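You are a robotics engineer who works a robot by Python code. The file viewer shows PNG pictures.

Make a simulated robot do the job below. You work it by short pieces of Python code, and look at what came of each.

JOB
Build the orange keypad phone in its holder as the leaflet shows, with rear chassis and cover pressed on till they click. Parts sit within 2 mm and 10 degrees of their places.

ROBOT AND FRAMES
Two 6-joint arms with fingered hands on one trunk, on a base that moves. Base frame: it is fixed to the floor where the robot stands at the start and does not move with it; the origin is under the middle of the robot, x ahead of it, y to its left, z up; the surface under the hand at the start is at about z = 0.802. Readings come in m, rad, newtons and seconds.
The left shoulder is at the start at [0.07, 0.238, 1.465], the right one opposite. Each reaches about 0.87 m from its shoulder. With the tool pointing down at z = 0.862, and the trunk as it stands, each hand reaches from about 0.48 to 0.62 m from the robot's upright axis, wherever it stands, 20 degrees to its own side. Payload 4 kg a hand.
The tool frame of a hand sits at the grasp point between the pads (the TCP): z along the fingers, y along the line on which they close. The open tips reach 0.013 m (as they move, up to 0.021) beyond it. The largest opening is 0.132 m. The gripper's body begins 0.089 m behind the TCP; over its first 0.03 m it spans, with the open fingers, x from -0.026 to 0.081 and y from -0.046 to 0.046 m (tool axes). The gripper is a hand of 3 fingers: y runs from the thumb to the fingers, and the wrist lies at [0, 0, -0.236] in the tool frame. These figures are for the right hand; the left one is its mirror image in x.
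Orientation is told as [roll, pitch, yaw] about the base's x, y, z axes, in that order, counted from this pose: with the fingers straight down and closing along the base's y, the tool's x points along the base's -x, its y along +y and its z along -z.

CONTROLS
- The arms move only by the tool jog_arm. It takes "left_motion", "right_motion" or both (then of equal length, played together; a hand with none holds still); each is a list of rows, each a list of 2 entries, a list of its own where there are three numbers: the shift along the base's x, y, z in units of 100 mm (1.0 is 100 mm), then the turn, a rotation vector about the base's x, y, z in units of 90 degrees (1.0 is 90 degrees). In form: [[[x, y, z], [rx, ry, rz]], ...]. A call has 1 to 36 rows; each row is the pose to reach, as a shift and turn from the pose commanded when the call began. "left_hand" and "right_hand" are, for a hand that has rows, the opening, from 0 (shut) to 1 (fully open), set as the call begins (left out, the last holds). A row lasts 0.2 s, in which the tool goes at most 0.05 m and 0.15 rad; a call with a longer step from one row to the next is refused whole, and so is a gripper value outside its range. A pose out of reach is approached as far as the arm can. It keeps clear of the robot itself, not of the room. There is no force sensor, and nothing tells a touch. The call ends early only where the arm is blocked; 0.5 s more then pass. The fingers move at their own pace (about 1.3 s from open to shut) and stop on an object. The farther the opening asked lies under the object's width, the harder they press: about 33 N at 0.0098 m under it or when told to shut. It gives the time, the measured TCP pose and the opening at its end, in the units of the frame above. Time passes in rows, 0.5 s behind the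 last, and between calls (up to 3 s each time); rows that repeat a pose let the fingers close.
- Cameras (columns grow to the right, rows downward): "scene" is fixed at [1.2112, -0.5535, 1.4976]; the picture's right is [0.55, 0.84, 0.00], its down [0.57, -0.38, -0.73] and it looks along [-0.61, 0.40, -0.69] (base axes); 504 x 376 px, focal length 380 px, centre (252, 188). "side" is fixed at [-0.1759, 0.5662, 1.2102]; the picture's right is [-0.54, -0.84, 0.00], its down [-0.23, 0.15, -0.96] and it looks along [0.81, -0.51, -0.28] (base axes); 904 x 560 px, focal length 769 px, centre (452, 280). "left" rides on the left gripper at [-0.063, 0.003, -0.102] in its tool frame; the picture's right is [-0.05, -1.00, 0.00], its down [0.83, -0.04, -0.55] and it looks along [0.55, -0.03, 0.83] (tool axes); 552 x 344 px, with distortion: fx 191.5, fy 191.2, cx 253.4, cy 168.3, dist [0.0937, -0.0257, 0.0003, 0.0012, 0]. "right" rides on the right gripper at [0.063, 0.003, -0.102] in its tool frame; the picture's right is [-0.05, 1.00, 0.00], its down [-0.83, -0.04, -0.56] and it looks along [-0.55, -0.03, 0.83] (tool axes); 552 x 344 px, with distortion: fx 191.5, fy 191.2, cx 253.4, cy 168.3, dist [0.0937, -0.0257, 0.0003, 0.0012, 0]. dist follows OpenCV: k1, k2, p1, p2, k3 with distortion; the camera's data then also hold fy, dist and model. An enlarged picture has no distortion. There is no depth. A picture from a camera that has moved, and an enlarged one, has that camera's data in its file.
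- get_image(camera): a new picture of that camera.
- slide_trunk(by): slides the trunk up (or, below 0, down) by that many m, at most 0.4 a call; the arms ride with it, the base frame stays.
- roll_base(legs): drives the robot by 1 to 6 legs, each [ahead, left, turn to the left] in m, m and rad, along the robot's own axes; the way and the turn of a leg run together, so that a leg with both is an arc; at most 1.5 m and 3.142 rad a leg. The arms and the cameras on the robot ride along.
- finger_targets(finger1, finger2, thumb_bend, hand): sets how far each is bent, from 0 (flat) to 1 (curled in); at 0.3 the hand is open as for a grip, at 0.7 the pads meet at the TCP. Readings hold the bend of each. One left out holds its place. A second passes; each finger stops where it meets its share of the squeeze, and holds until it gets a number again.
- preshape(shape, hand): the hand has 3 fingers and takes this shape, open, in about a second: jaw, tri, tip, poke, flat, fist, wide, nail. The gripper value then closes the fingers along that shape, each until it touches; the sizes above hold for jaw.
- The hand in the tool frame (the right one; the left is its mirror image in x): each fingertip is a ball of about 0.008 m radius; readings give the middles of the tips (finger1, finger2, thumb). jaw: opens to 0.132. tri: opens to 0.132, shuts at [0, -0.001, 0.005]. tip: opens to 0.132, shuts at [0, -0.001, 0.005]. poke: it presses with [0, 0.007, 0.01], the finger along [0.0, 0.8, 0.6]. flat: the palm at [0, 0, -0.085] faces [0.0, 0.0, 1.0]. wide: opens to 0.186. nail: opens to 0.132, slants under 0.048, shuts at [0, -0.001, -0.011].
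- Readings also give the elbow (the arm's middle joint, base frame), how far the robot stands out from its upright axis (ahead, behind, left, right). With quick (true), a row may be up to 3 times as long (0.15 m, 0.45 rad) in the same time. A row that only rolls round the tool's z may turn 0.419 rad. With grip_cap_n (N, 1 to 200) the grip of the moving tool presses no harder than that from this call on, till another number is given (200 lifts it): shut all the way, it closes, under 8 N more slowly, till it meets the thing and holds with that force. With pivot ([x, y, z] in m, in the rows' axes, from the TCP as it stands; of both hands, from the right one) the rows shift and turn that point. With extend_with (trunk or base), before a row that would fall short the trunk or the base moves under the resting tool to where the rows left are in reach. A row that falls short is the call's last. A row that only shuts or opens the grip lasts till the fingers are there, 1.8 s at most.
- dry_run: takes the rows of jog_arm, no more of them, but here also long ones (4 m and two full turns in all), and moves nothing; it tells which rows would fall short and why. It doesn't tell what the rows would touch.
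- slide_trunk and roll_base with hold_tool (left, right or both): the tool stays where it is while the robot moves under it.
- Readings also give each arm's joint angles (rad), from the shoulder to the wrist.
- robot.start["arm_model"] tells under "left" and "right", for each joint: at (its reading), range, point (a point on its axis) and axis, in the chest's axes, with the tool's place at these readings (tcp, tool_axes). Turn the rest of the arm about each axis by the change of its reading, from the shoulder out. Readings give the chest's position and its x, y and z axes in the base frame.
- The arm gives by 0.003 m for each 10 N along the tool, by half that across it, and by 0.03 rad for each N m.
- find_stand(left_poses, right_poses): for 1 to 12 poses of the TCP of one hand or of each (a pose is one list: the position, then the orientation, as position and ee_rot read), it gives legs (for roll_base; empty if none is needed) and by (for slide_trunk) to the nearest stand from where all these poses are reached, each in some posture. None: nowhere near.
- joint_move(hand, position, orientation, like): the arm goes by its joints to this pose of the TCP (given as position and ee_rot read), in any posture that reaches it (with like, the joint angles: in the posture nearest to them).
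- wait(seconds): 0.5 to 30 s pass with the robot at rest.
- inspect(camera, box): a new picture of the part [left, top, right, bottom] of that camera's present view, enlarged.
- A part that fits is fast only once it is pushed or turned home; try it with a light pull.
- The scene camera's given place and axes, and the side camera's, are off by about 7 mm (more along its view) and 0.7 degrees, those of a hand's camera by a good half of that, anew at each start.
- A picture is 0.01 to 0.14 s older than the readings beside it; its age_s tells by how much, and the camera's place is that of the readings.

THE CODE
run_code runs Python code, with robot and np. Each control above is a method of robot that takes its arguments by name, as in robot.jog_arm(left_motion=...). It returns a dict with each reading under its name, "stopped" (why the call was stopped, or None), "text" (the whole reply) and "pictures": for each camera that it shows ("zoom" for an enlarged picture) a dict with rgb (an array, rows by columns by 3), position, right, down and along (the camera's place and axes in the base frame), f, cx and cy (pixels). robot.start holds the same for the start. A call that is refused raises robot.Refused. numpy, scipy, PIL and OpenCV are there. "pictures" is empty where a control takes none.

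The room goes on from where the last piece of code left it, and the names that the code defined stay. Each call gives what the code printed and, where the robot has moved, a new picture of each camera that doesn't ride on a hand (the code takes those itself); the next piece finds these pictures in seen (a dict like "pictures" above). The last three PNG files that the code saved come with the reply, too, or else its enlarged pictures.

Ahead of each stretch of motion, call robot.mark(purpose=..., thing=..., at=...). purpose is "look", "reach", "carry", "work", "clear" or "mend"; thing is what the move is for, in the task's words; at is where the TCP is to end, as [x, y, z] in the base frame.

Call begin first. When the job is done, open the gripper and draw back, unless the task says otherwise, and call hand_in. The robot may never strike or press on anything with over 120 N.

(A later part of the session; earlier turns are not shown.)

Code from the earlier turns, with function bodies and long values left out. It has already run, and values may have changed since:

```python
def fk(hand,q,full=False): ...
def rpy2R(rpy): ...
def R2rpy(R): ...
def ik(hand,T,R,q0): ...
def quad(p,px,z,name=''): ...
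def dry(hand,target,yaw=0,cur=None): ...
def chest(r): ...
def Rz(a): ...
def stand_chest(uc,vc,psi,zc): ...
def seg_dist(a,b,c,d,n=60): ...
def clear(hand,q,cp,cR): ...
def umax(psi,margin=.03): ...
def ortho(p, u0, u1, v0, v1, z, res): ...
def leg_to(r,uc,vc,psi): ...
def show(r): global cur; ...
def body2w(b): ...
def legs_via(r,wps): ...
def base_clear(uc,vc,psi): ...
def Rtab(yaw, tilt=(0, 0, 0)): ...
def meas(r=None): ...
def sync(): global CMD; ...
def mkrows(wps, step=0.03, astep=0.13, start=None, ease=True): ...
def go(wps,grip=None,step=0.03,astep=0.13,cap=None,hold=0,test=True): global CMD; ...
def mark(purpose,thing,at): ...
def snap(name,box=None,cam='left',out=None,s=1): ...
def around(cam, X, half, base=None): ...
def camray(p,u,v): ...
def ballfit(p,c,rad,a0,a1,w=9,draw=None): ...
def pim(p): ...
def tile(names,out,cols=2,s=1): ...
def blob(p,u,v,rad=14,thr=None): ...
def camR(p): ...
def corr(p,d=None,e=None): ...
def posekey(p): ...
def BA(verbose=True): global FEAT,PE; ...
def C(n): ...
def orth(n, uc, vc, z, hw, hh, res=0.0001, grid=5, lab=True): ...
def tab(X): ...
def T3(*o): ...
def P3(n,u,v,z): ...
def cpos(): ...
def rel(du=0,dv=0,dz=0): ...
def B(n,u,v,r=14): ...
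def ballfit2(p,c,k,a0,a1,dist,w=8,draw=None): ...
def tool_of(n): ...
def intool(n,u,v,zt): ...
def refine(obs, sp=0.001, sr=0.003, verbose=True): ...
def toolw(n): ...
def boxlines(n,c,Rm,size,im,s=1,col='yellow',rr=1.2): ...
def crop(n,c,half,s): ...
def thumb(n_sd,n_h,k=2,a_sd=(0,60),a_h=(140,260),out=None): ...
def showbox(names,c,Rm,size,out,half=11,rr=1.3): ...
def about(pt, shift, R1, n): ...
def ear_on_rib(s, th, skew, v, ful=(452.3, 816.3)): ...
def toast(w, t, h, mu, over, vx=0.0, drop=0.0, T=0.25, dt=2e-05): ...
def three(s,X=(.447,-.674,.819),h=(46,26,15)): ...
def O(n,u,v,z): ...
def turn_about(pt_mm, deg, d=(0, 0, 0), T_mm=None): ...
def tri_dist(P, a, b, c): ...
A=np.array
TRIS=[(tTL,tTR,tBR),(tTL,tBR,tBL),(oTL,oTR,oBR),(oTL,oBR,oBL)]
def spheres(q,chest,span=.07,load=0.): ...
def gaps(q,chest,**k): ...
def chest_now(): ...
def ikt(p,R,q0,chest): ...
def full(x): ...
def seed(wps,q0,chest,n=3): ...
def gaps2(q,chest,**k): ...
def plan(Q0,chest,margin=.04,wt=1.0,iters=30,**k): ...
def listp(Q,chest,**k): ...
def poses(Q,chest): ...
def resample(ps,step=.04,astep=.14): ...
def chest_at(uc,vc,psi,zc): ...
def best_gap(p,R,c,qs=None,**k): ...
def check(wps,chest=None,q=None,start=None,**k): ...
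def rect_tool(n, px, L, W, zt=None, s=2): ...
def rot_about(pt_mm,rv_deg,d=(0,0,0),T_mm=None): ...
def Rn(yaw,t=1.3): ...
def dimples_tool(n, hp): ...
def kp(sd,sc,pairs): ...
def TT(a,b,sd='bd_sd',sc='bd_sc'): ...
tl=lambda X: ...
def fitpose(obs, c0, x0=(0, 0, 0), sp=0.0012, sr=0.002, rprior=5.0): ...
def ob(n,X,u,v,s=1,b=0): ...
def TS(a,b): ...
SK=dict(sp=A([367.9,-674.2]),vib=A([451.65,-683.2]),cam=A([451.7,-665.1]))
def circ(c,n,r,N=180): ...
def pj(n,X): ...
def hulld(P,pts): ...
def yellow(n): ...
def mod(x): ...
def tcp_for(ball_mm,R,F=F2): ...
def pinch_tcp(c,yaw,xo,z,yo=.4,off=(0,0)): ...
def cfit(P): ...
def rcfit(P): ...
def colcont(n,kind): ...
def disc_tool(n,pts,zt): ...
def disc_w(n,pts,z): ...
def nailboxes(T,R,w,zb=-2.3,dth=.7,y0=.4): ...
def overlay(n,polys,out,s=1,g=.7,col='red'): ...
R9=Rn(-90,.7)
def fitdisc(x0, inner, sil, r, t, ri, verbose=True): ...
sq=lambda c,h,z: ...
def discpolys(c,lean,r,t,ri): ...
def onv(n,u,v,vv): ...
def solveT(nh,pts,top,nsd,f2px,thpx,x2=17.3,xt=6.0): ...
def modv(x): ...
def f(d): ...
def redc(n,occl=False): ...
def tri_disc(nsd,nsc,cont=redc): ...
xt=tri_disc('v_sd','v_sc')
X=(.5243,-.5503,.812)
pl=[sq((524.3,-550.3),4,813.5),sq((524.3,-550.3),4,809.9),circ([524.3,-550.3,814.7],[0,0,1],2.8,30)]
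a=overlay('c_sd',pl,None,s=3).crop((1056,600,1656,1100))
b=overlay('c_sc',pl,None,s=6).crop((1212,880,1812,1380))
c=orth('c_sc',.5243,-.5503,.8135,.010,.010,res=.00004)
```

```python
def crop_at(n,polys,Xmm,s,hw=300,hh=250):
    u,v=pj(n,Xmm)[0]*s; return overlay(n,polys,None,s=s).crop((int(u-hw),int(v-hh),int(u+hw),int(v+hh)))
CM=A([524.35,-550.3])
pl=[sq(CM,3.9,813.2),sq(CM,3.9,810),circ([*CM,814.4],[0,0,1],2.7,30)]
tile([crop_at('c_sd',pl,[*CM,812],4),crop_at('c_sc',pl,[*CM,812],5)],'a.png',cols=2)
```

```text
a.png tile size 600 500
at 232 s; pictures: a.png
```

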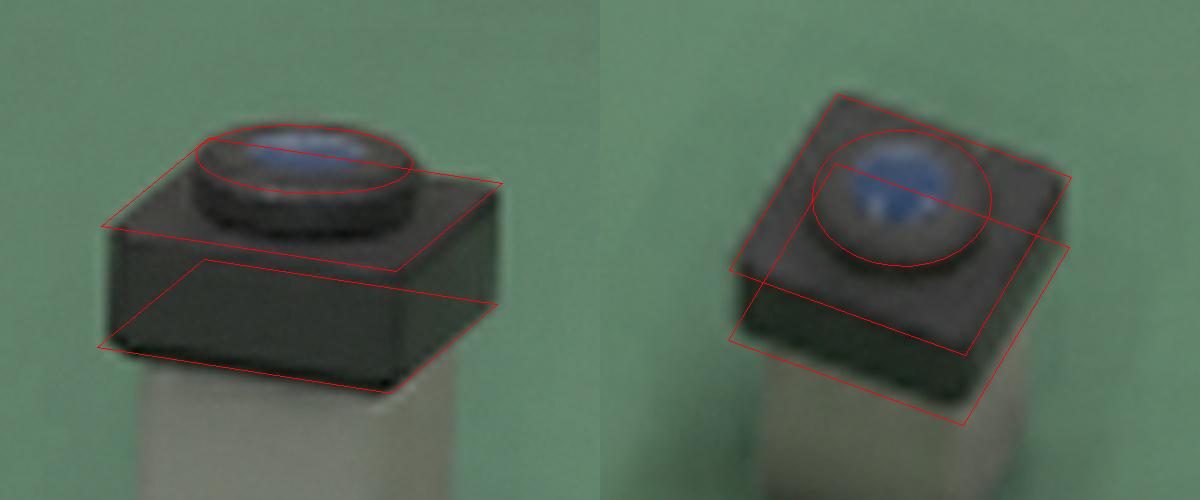

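```python
CM=A([524.25,-550.15]); p=pinch_tcp(CM,-90,-6.35,812.8,yo=-.2,off=(1.2,1.3))
wps=[(p+[-.014,-.022,.020],R9,.035),(p+[0,0,.007],None,.02),(p,None,.007)]
check(wps,span=.052)
mark('reach','camera',p-[0,0,.006])
go(wps,hold=1)
X=(.524,-.550,.813)
snap('c_h',around('left',X,44),out='a.png',s=2)
snap('c_sd',around('side',X,28),cam='side'); overlay('c_sd',[],'b.png',s=1.6)
```

```text
leaf 0.001 (array([ 0.523, -0.545,  0.813]), np.int64(34)) wall 0.302 (array([ 0.52 , -0.55 ,  0.823]), np.int64(4)) end q [-0.89  0.52  0.    1.76  0.41 -0.85  1.71]
t 234.1 stopped None | base uv [ 0.1385 -0.4579] psi -90.02 chest [ 0.1395 -0.4594  1.4741]
 L uv [ 0.5241 -0.5452  0.8125] rpy [  0.6303  -0.0573 -90.1303] w 0.0084 q [-0.908, 0.529, 0.0, 1.77, 0.415, -0.838, 1.712]
 tips [[-0.0117, 0.0123, -0.0111], [0.0115, 0.013, -0.0113], [0.0, -0.0139, -0.0124]] [0.73, 0.72, 0.57] nail
 cmd-meas mm [-0.8918  0.1387  0.3   ] rows 8
at 234 s; pictures: scene, side, a.png, b.png
```

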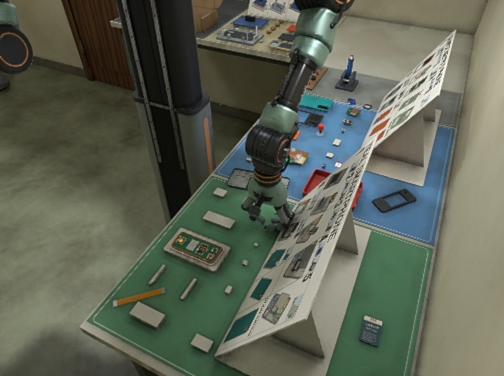

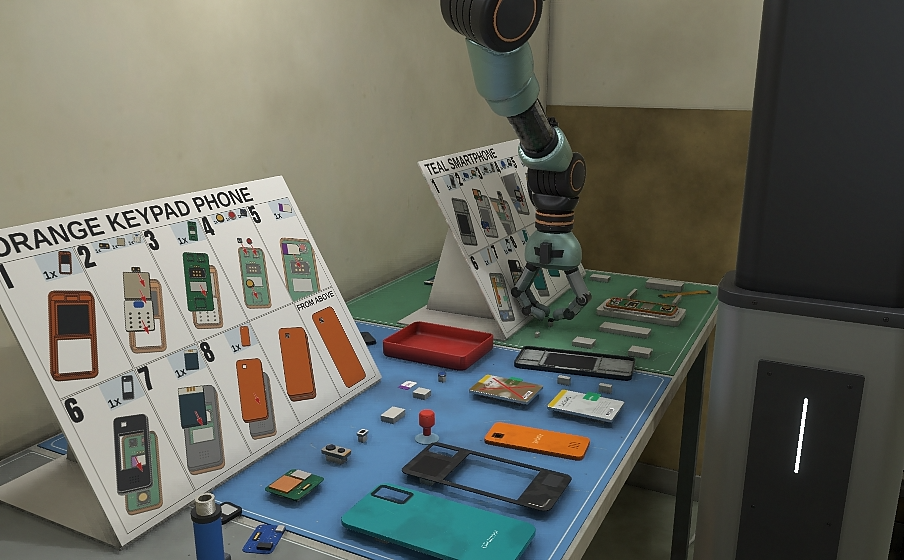

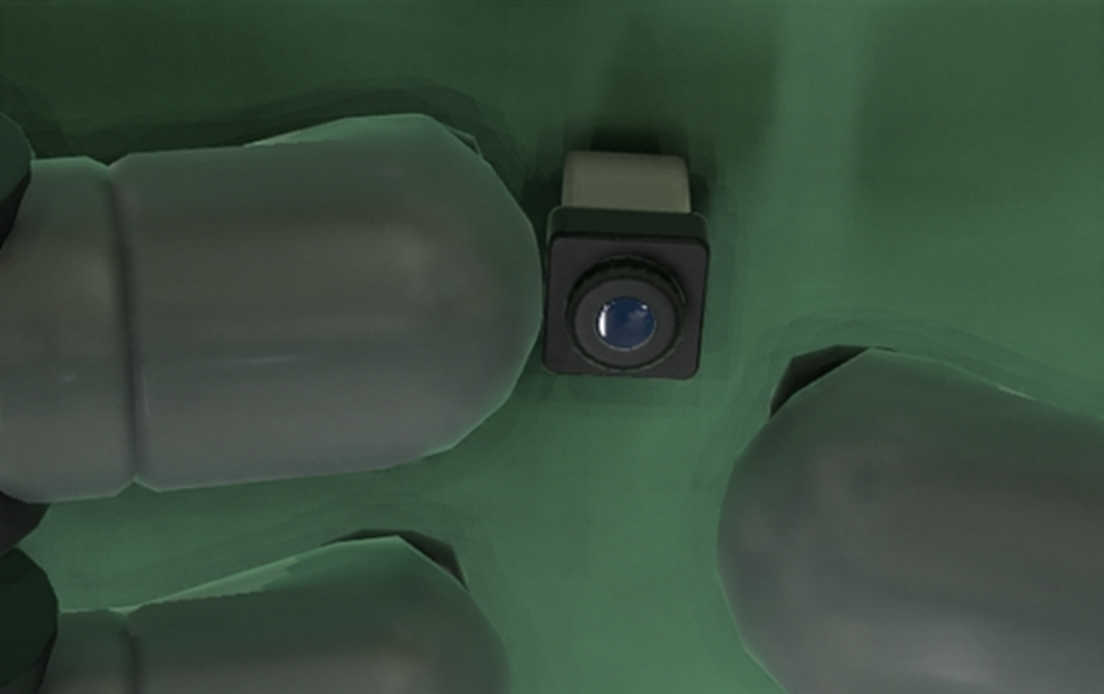

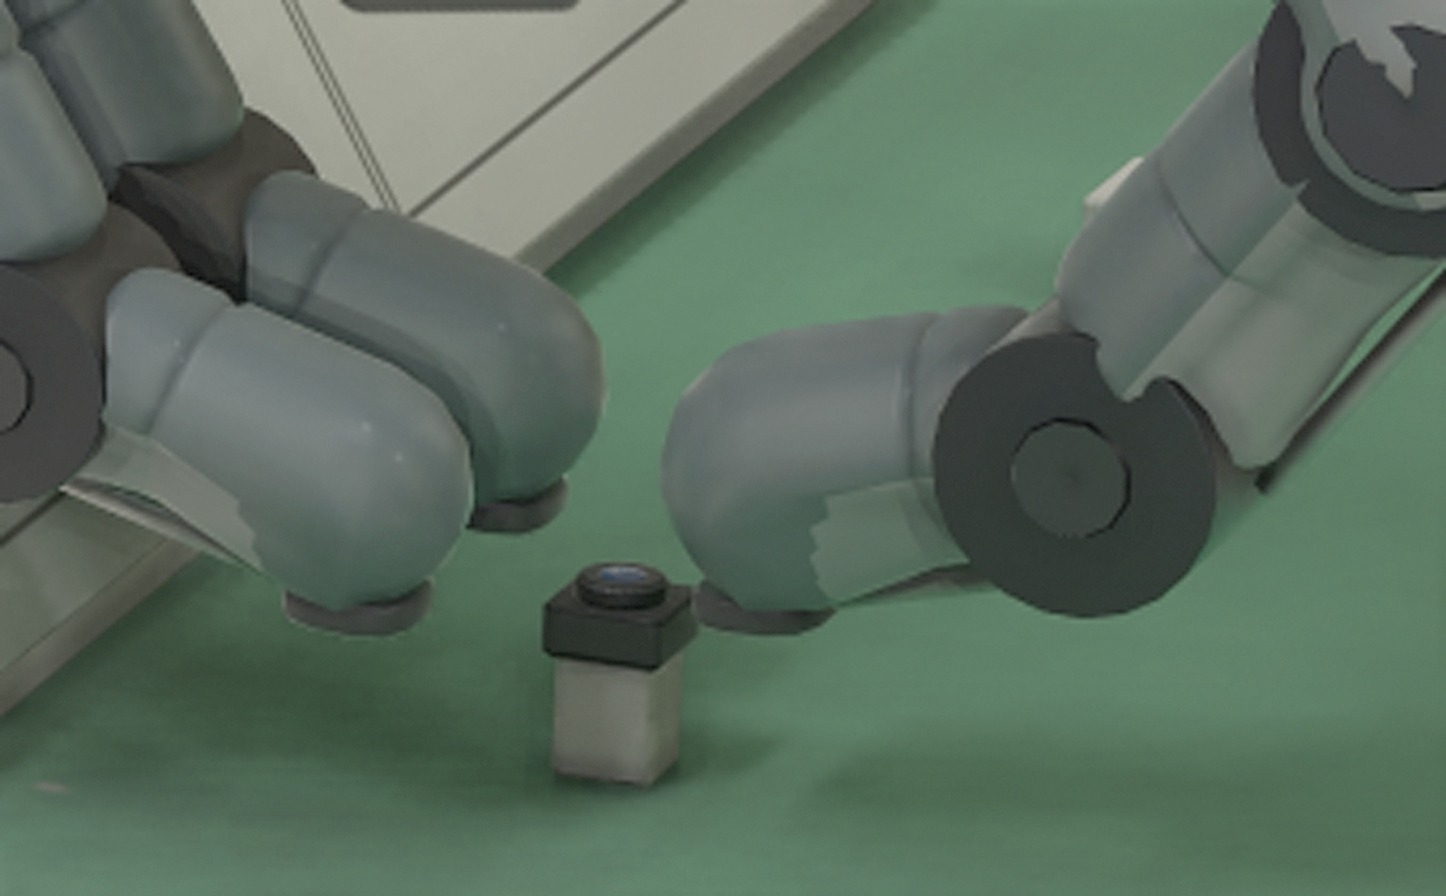

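```python
def solveB(nh,corn,top,nsd,f2px,thpx,f1px=None):
    Tz=top[2]
    for i in range(6):
        zt=Tz-top[2]; P=A([intool(nh,u/2,v/2,zt) for u,v in corn]); c=P.mean(0); Tv=top[1]-c[0]
        a=onv(nsd,f2px[0]/1.6,f2px[1]/1.6,Tv+17.3); b=onv(nsd,thpx[0]/1.6,thpx[1]/1.6,Tv+6); Tz=(a[2]+b[2])/2-2.4
    print('part in tool',c.round(2),'nail bottoms',a,b,onv(nsd,f1px[0]/1.6,f1px[1]/1.6,Tv-6.7) if f1px else '','TCP z %.2f'%Tz); rect_tool(nh,corn,8,8,zt)
solveB('c_h',[(549,233),(710,239),(698,380),(542,374)],[*CM,813.2],'c_sd',(360,636),(765,635),(515,533))
```

```text
part in tool [-5.65 -0.08  0.57] nail bottoms [ 533.15 -527.2   816.11] [ 510.74 -538.5   816.23] [ 531.8  -551.2   815.95] TCP z 813.77
centre [-5.65 -0.08  0.57] size 7.87 7.98 len axis 179.62 wid axis -90.20
at 234 s; pictures: none, as the robot has not moved
```

```python
go([(rel(0,1.0,-3.5),None),(rel(0,1.0,-5.9),None)],hold=1)
snap('c_h',around('left',X,44),out='a.png',s=2)
snap('c_sd',around('side',X,28),cam='side'); overlay('c_sd',[],'b.png',s=1.6)
```

```text
t 234.8 stopped None | base uv [ 0.1384 -0.4578] psi -90.02 chest [ 0.1375 -0.4583  1.4744]
 L uv [ 0.5232 -0.544   0.8073] rpy [  0.8594   0.     -90.073 ] w 0.0084 q [-0.899, 0.513, 0.0, 1.751, 0.407, -0.833, 1.7]
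 tips [[-0.0117, 0.0123, -0.0111], [0.0115, 0.013, -0.0113], [0.0, -0.0139, -0.0124]] [0.73, 0.72, 0.57] nail
 cmd-meas mm [ 0.0939 -0.1413 -0.4   ] rows 3
at 235 s; pictures: scene, side, a.png, b.png
```

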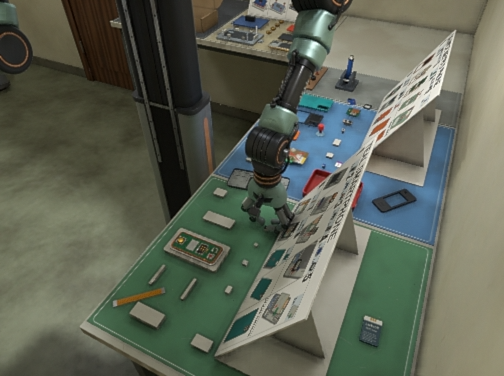

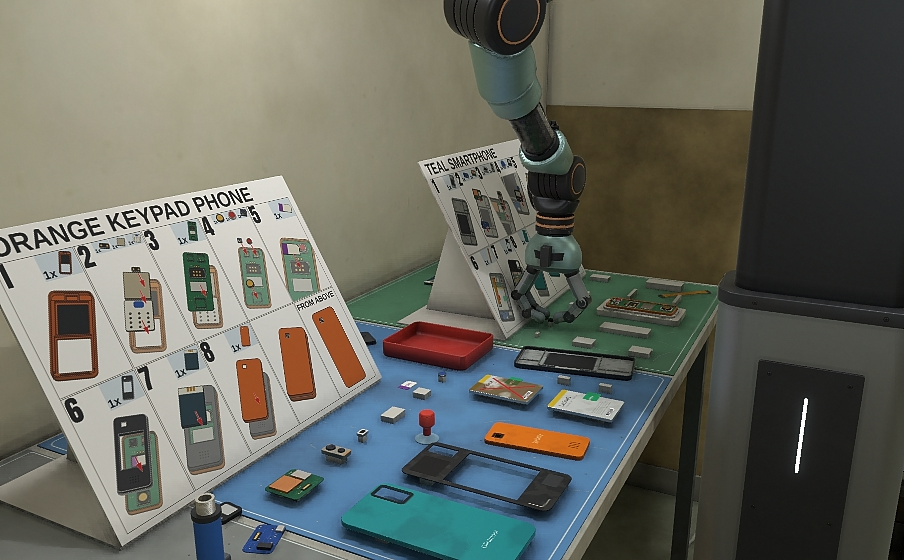

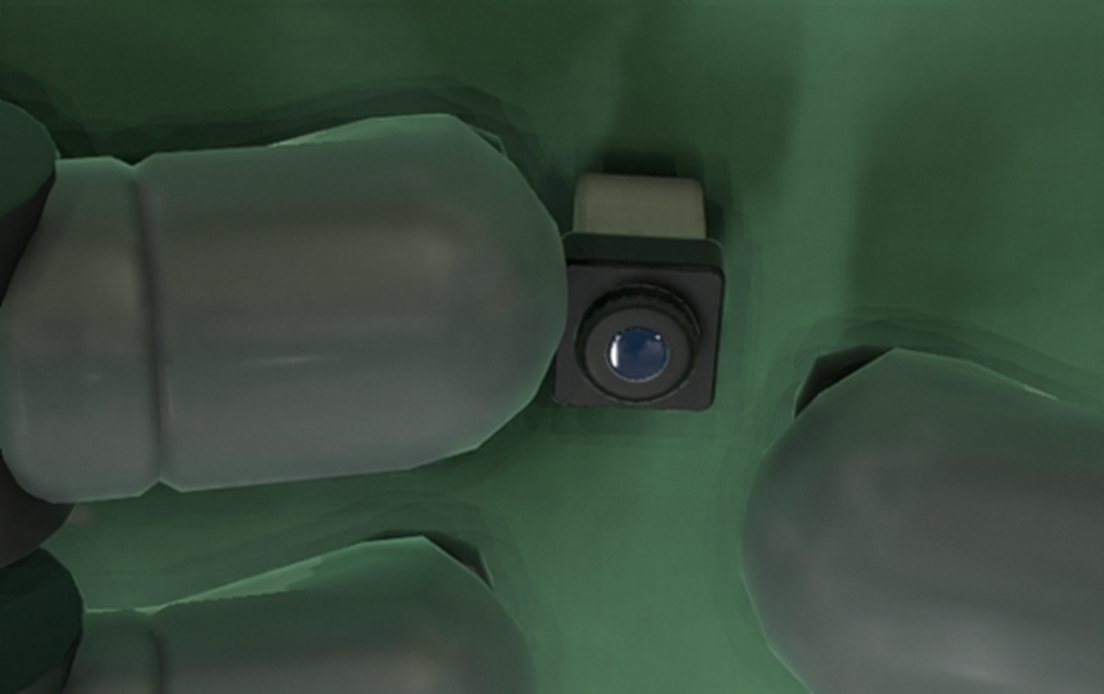

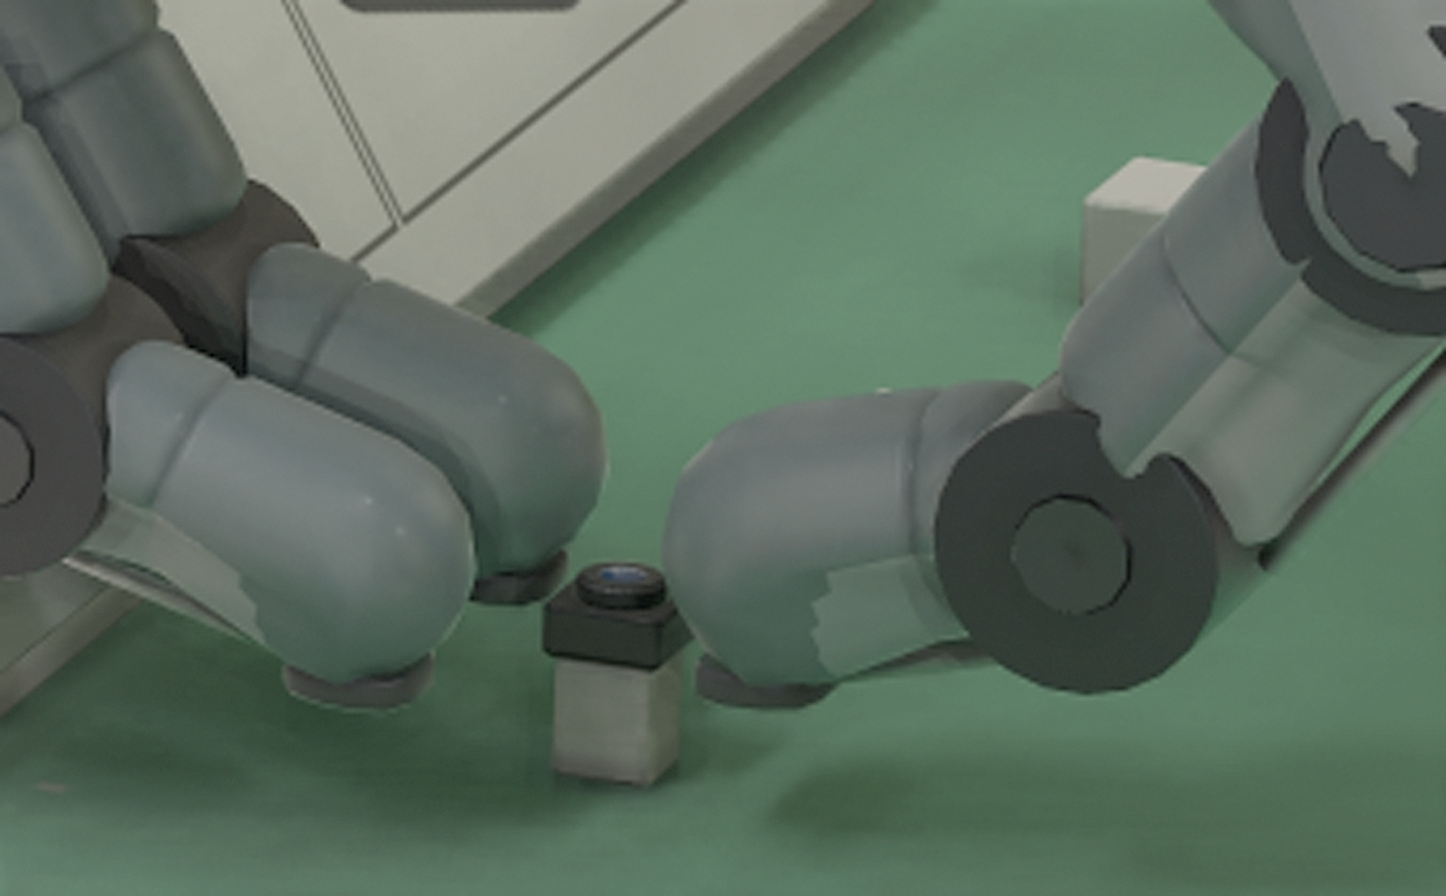

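```python
solveB('c_h',[(560,261),(725,268),(714,411),(552,405)],[*CM,813.2],'c_sd',(360,710),(765,710),(515,605))
snap('k_sd',around('side',(.565,-.535,.845),45),cam='side'); overlay('k_sd',[],'b.png',s=1.4)
snap('k_sc',around('scene',(.565,-.535,.845),30),cam='scene'); overlay('k_sc',[],'c.png',s=2)
```

```text
part in tool [-6.5   0.63 -3.97] nail bottoms [ 532.67 -526.35  811.6 ] [ 510.26 -537.65  811.66] [ 531.32 -550.35  811.5 ] TCP z 809.23
centre [-6.5   0.63 -3.97] size 7.84 7.89 len axis 179.75 wid axis -90.13
at 235 s; pictures: b.png, c.png
```

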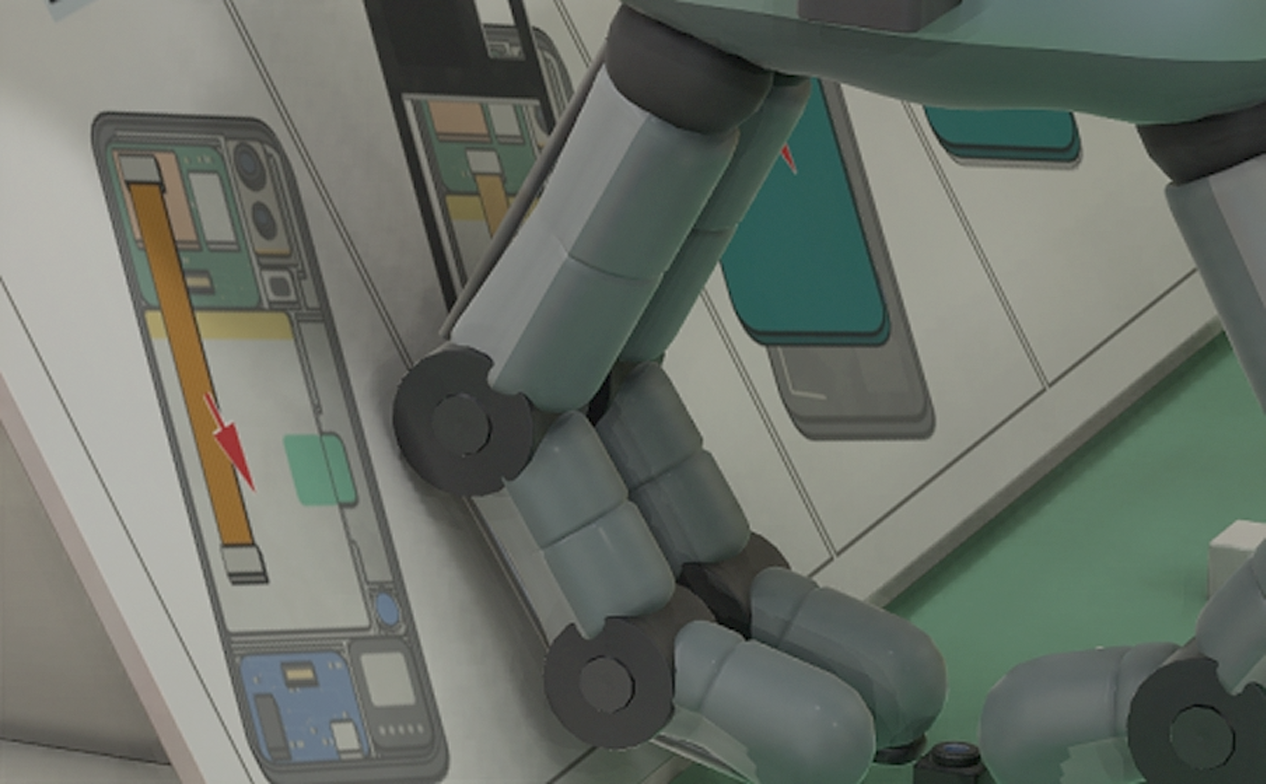

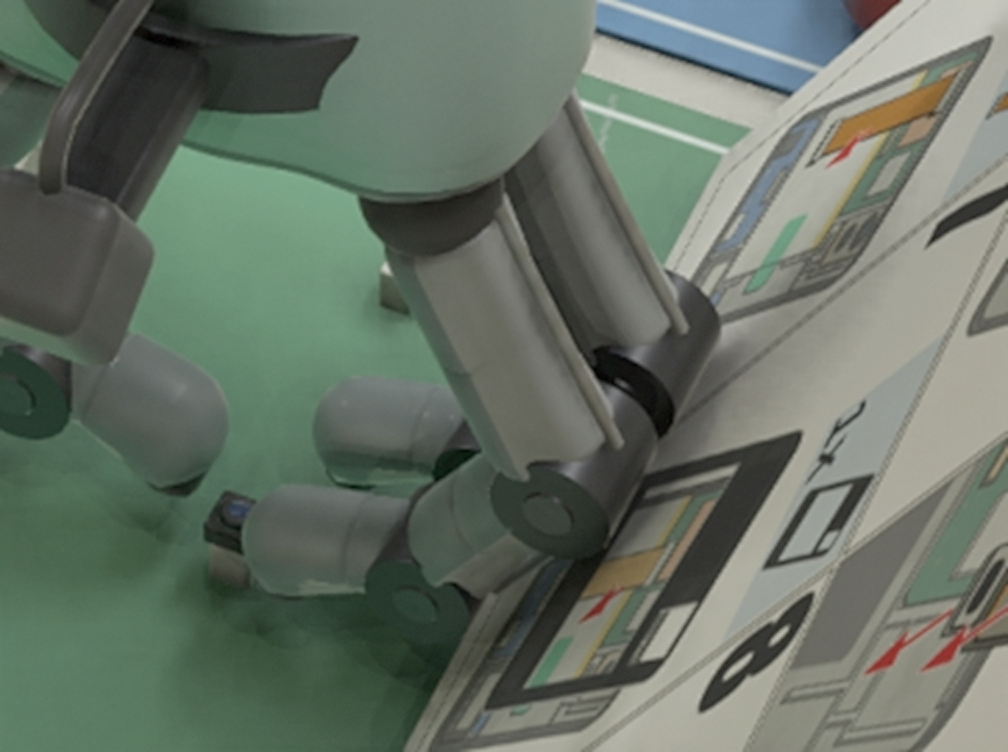

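```python
for nm,px,r in (('mid',(462,425),9.7),('dist',(607,683),9.3)):
    c=onv('k_sd',px[0]/1.4,px[1]/1.4,-523.5); d=np.min([tri_dist(c[None]/1000,*t) for t in TRIS]); print(nm,c,'gap',round(d*1000-r,1))
print(A(TRIS[0]).round(4),A(TRIS[1]).round(4))
g=gaps2(A(cur['left_joint angles']),chest_now(),span=.052)[0]; n=len(g)//3; print(g[:n].round(3))
```

```text
mid [ 575.38 -523.5   853.52] gap 3.3
dist [ 556.87 -523.5   825.41] gap 5.5
[[ 0.713 -0.45   1.065]
 [ 0.716 -0.865  1.066]
 [ 0.565 -0.866  0.803]] [[ 0.713 -0.45   1.065]
 [ 0.565 -0.866  0.803]
 [ 0.56  -0.45   0.803]]
[0.468 0.407 0.345 0.291 0.248 0.248 0.222 0.197 0.174 0.18  0.169 0.159 0.151 0.144 0.138 0.132 0.126 0.12  0.113 0.105 0.113 0.097 0.081 0.065 0.048 0.068
 0.039 0.02  0.    0.    0.01  0.02  0.039 0.019 0.    0.    0.01  0.02  0.09  0.09  0.089 0.089 0.065 0.042]
at 235 s; pictures: none, as the robot has not moved
```

```python
go([(rel(.4,0,-1.3),None)],hold=1)
go([(rel(0,0,0.01),None)],grip=.0085,cap=3,hold=3)
snap('c_h',around('left',X,44),out='a.png',s=2)
snap('c_sd',around('side',X,28),cam='side'); overlay('c_sd',[],'b.png',s=1.6)
```

```text
t 235.4 stopped None | base uv [ 0.1384 -0.4578] psi -90.02 chest [ 0.137  -0.4584  1.4744]
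 L uv [ 0.5231 -0.5436  0.8069] rpy [  1.0313  -0.1146 -90.073 ] w 0.0084 q [-0.895, 0.51, 0.0, 1.749, 0.4, -0.834, 1.702]
 tips [[-0.0117, 0.0123, -0.0111], [0.0122, 0.0121, -0.0115], [0.0, -0.0139, -0.0124]] [0.73, 0.72, 0.57] nail
 cmd-meas mm [ 0.5133 -0.5013 -1.3   ] rows 2
t 236.7 stopped None | base uv [ 0.1386 -0.4578] psi -90.02 chest [ 0.1398 -0.4573  1.4745]
 L uv [ 0.5243 -0.5424  0.8062] rpy [  0.6303  -0.2865 -90.0157] w 0.0002 q [-0.895, 0.513, 0.0, 1.744, 0.412, -0.827, 1.693]
 tips [[-0.0115, 0.0078, -0.0108], [0.0127, 0.0056, -0.0117], [0.0003, -0.0095, -0.0109]] [0.74, 0.75, 0.88] nail
 cmd-meas mm [-0.6455 -1.6749 -0.59  ] rows 4
at 237 s; pictures: scene, side, a.png, b.png
```

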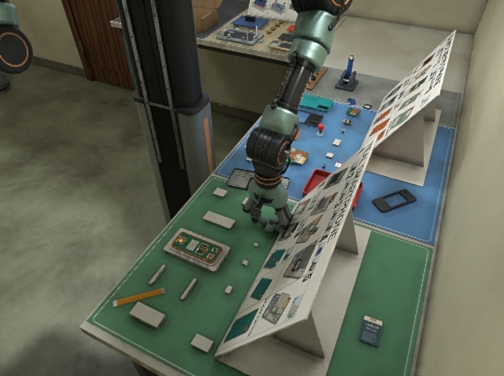

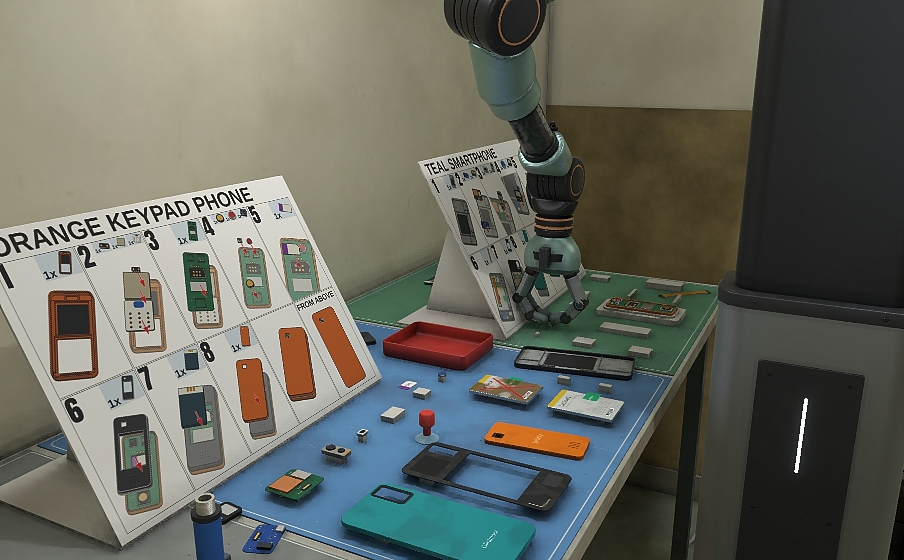

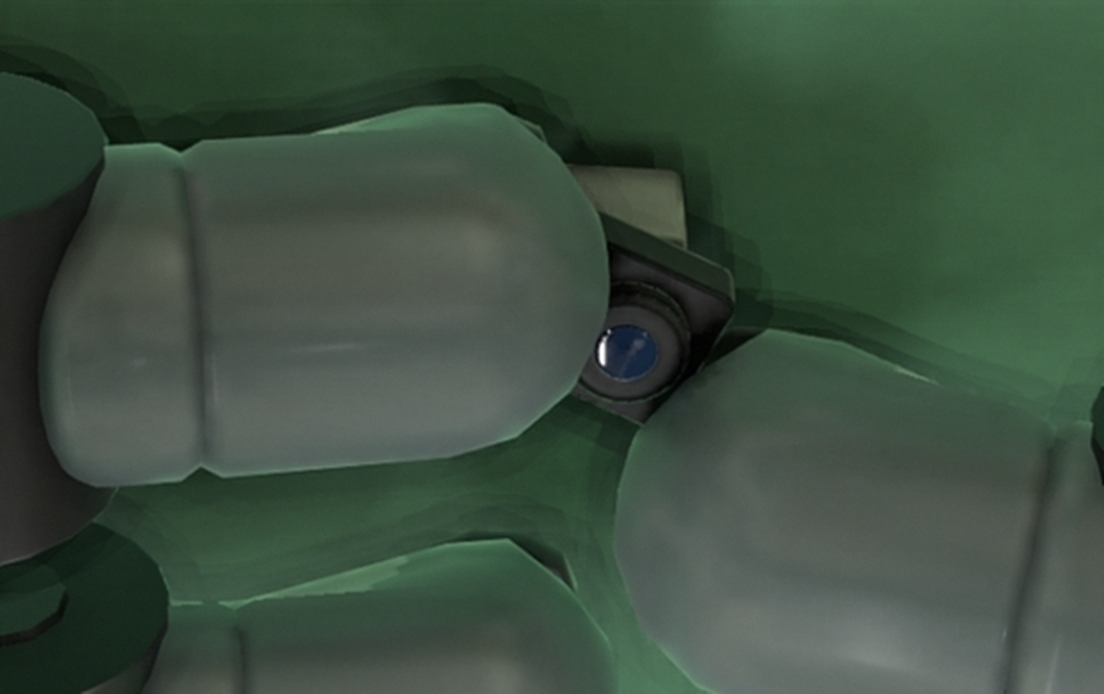

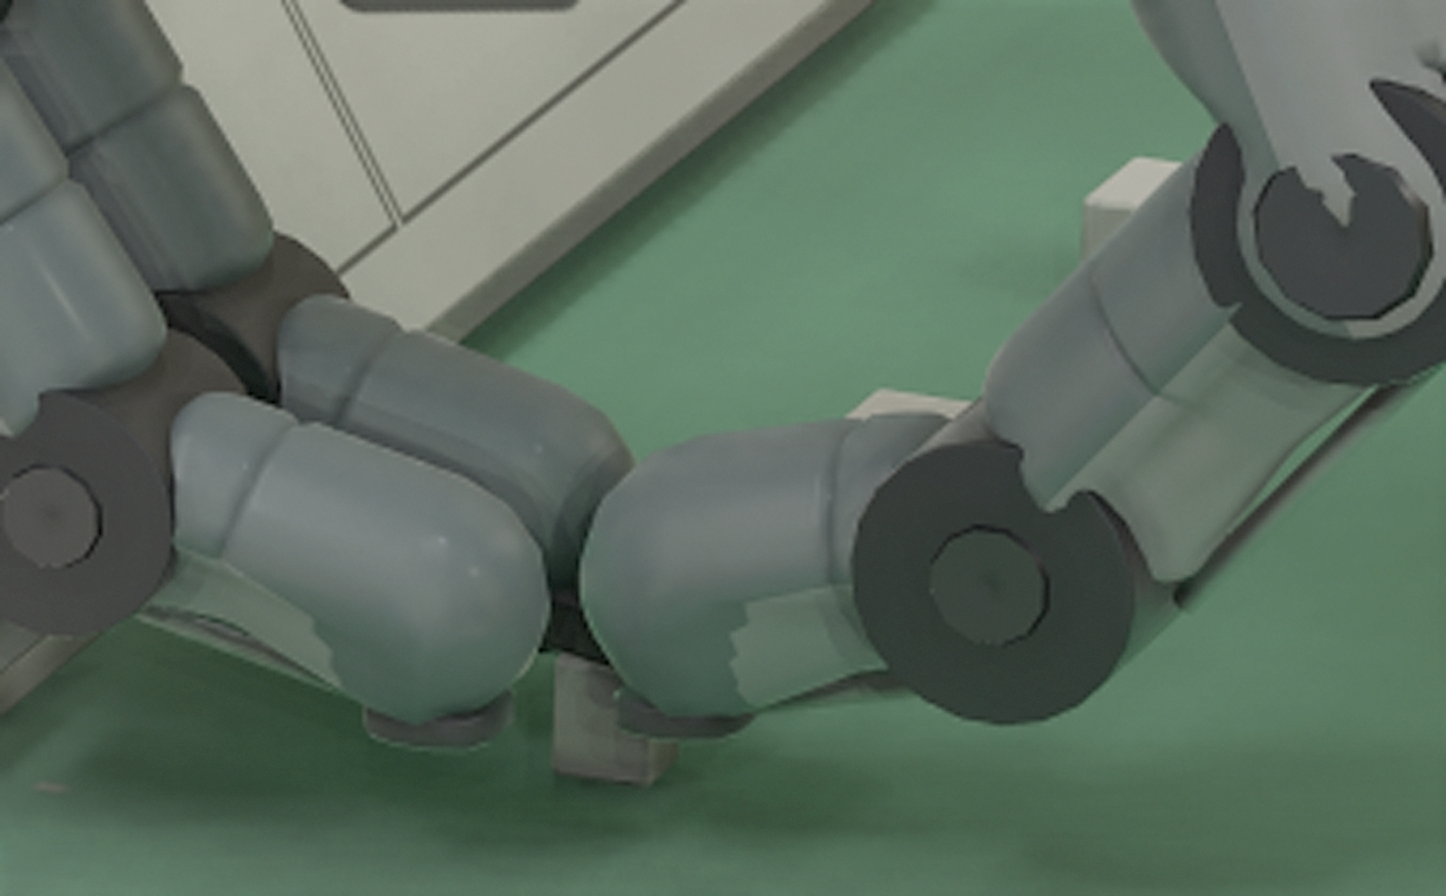

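```python
snap('c_h2',around('left',(.524,-.550,.812),24)); overlay('c_h2',[],'a.png',s=2,g=.55)
snap('c_sc',around('scene',X,16),cam='scene'); overlay('c_sc',[],'c.png',s=2,g=.6)
for zt in (-5.5,):
    print([intool('c_h',u/2,v/2,zt).round(2) for u,v in ((735,303),(645,424),(610,248),(575,396))],'lens',intool('c_h',627/2,352/2,zt-1.2).round(2))
print('thumb',onv('c_sd',690/1.6,739/1.6,-536.5),'f2',onv('c_sd',440/1.6,750/1.6,-525.2))
```

```text
[array([-8.87, -6.1 , -5.5 ]), array([-1.99, -2.38, -5.5 ]), array([-11.47,  -0.07,  -5.5 ]), array([-3.4 ,  1.09, -5.5 ])] lens [-6.67 -1.15 -6.7 ]
thumb [ 514.66 -536.5   809.43] f2 [ 526.94 -525.2   810.23]
at 237 s; pictures: a.png, c.png
```

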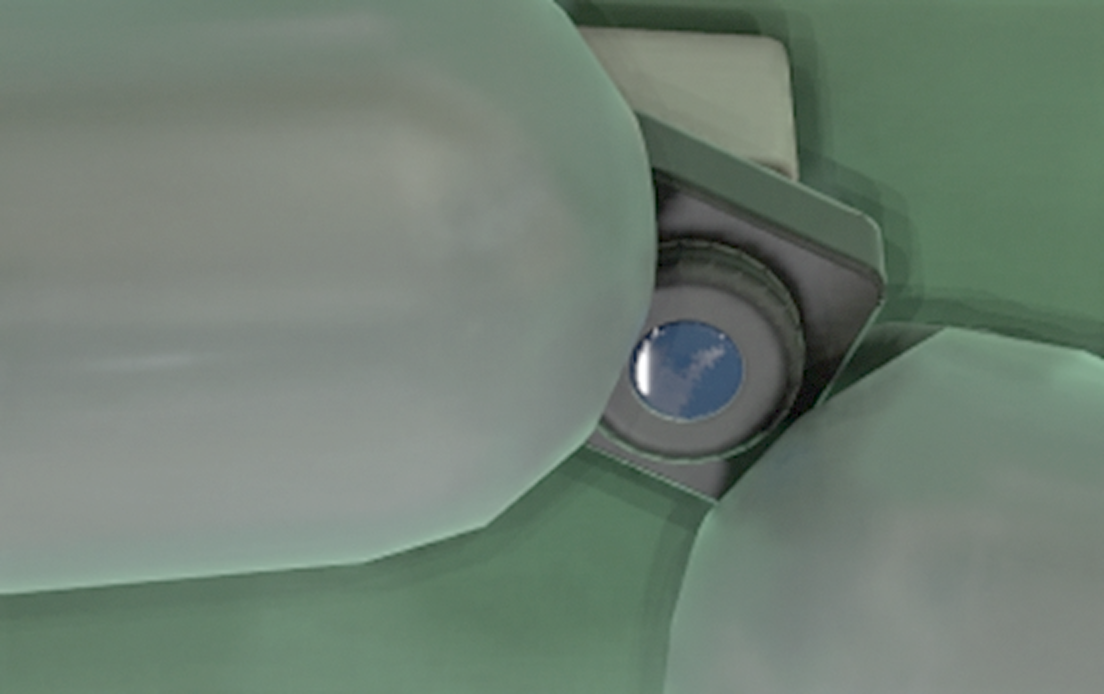

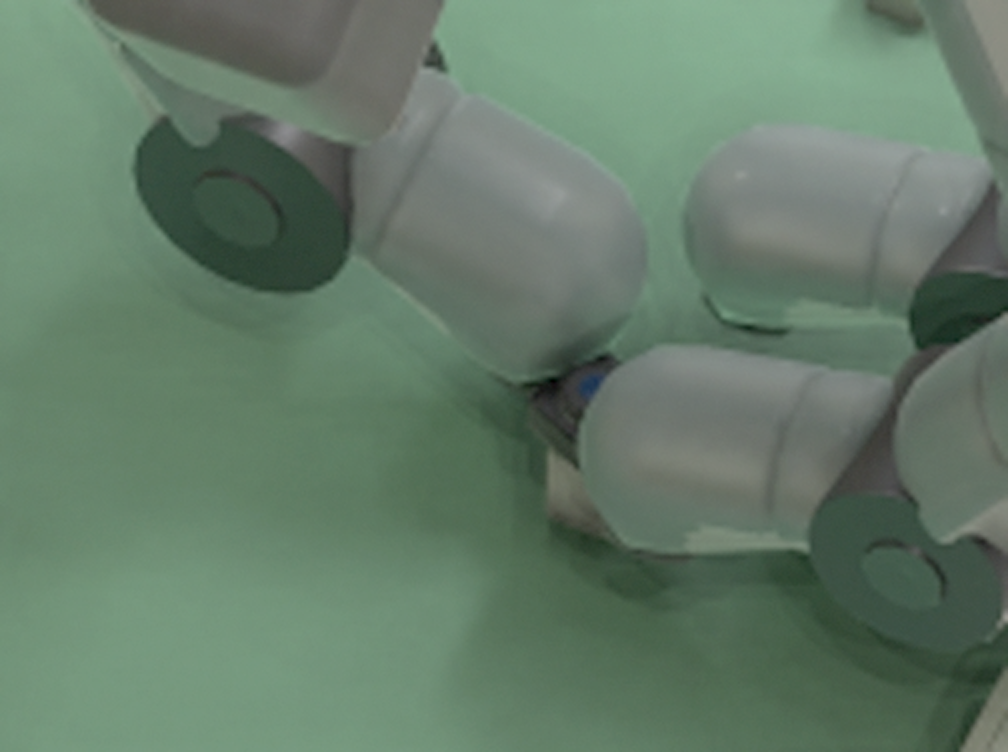

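```python
mark('mend','camera',rel(0,-.5,1.8))
go([(rel(0,0,0.01),None)],grip=.042,hold=1)
go([(rel(-.6,-.6,1.9),None)],hold=1)
snap('c_h',around('left',X,44),out='a.png',s=2)
snap('c_sd',around('side',X,28),cam='side'); overlay('c_sd',[],'b.png',s=1.6)
```

```text
t 237.7 stopped None | base uv [ 0.1385 -0.4579] psi -90.02 chest [ 0.1386 -0.4577  1.4743]
 L uv [ 0.5236 -0.5434  0.8061] rpy [  0.6303  -0.2865 -90.0157] w 0.0044 q [-0.894, 0.511, 0.0, 1.742, 0.41, -0.829, 1.693]
 tips [[-0.0124, 0.0096, -0.011], [0.0117, 0.0096, -0.0113], [-0.0002, -0.012, -0.0116]] [0.73, 0.74, 0.88] nail
 cmd-meas mm [ 0.0515 -0.6929 -0.48  ] rows 2
t 238.4 stopped None | base uv [ 0.1385 -0.4579] psi -90.02 chest [ 0.1391 -0.4576  1.4743]
 L uv [ 0.5225 -0.5437  0.8086] rpy [  0.5157  -0.1719 -90.0157] w 0.0049 q [-0.897, 0.515, 0.0, 1.752, 0.412, -0.833, 1.698]
 tips [[-0.0129, 0.0114, -0.0103], [0.0121, 0.0101, -0.0114], [-0.0002, -0.012, -0.0116]] [0.73, 0.74, 0.88] nail
 cmd-meas mm [ 0.5473 -1.0115 -1.08  ] rows 2
at 238 s; pictures: scene, side, a.png, b.png
```

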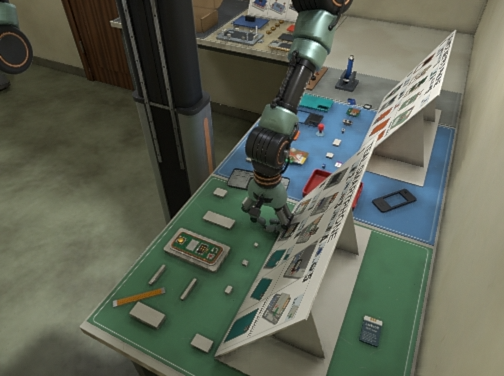

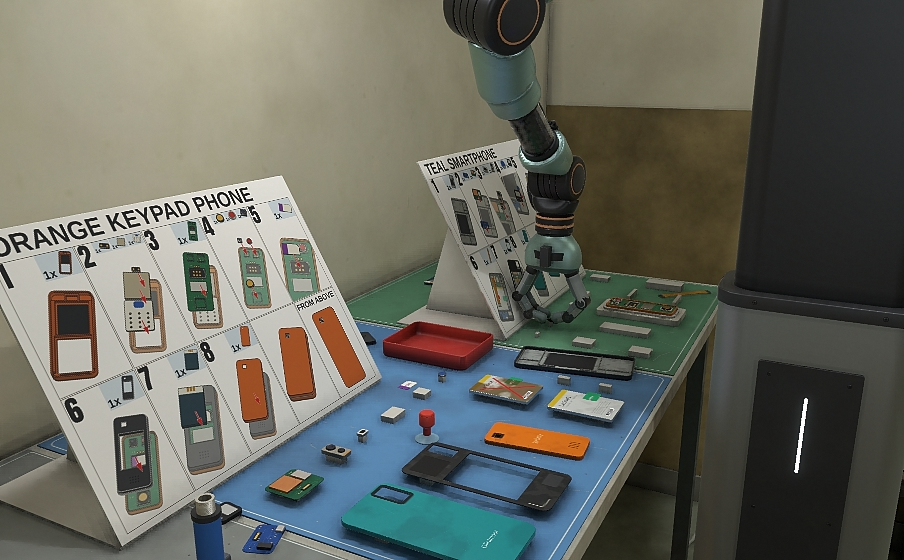

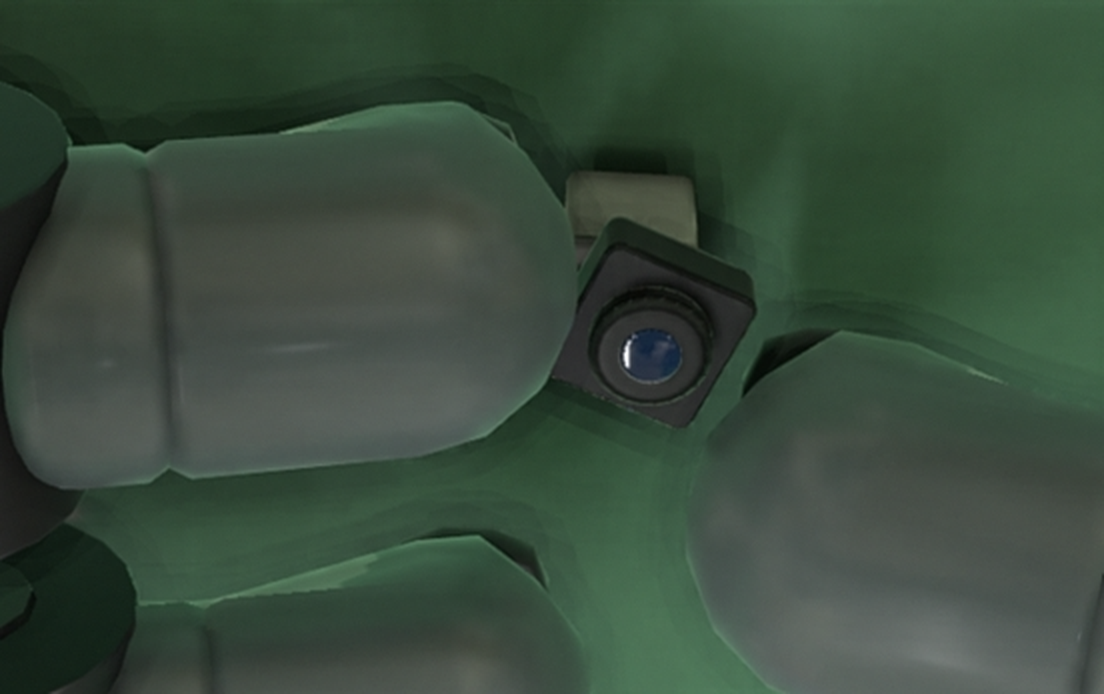

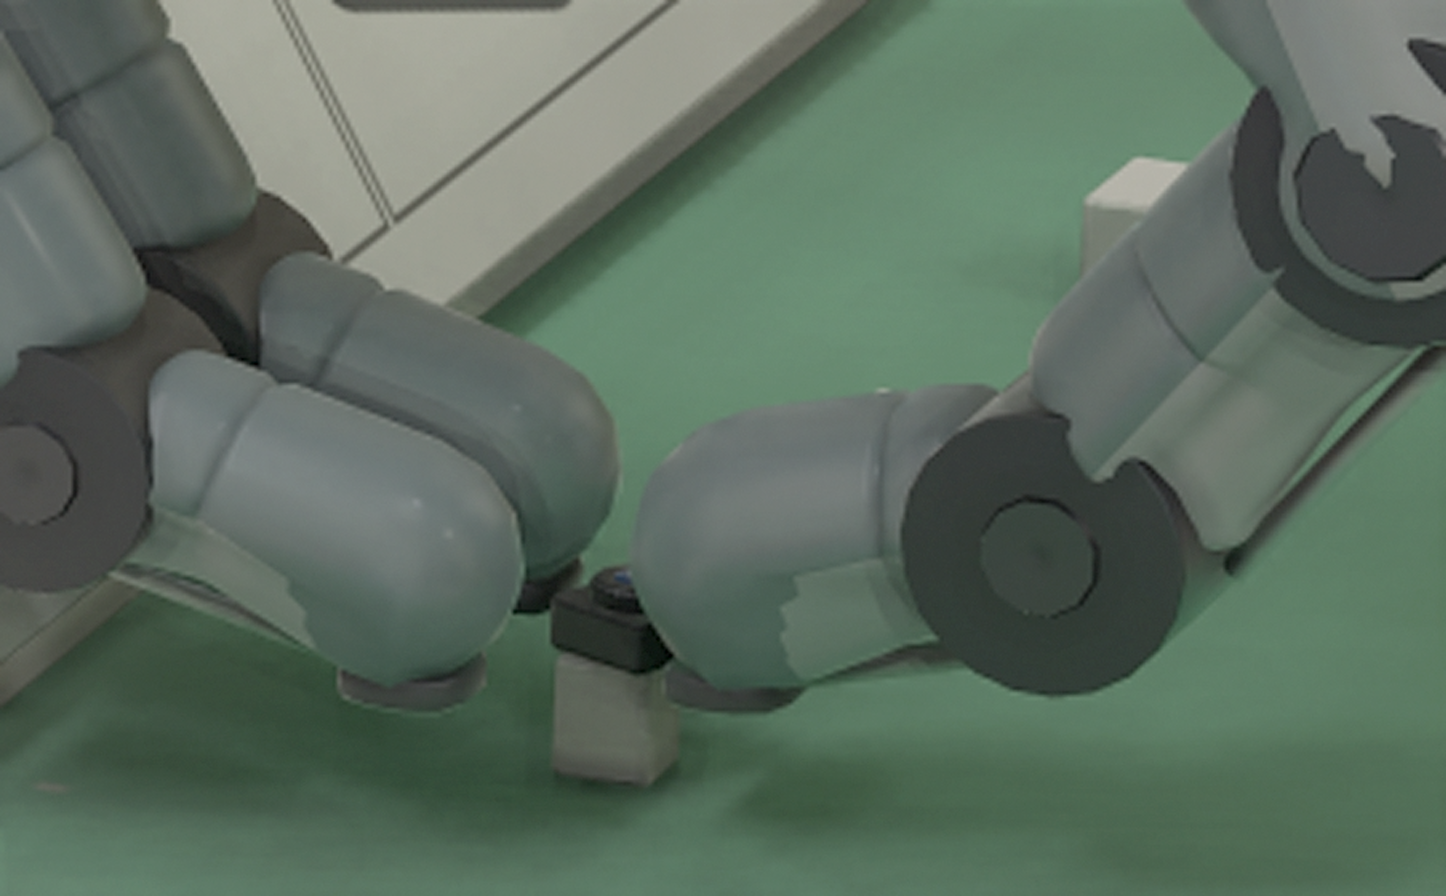

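```python
solveB('c_h',[(614,243),(760,306),(685,430),(543,372)],[523.6,-550.0,813.2],'c_sd',(415,713),(735,713),(535,613))
```

```text
part in tool [-5.9  -0.61 -4.2 ] nail bottoms [ 529.23 -526.8   811.8 ] [ 512.35 -538.1   811.  ] [ 530.14 -550.8   811.01] TCP z 809.00
centre [-5.9  -0.61 -4.2 ] size 7.71 7.76 len axis -157.22 wid axis -66.97
at 238 s; pictures: none, as the robot has not moved
```

```python
go([(rel(0,0,-.3),None)],grip=.0085,cap=3,hold=3)
snap('c_h',around('left',X,44),out='a.png',s=2)
snap('c_sd',around('side',X,28),cam='side'); overlay('c_sd',[],'b.png',s=1.6)
```

```text
t 239.8 stopped None | base uv [ 0.1385 -0.4579] psi -90.02 chest [ 0.139  -0.4577  1.4743]
 L uv [ 0.5228 -0.5438  0.8082] rpy [  0.5157  -0.1719 -90.0157] w 0.0011 q [-0.897, 0.515, 0.0, 1.749, 0.414, -0.831, 1.696]
 tips [[-0.0125, 0.0098, -0.0112], [0.011, 0.0072, -0.0117], [0.0003, -0.0104, -0.0123]] [0.74, 0.75, 0.88] nail
 cmd-meas mm [ 0.2891 -0.8588 -0.98  ] rows 4
at 240 s; pictures: scene, side, a.png, b.png
```

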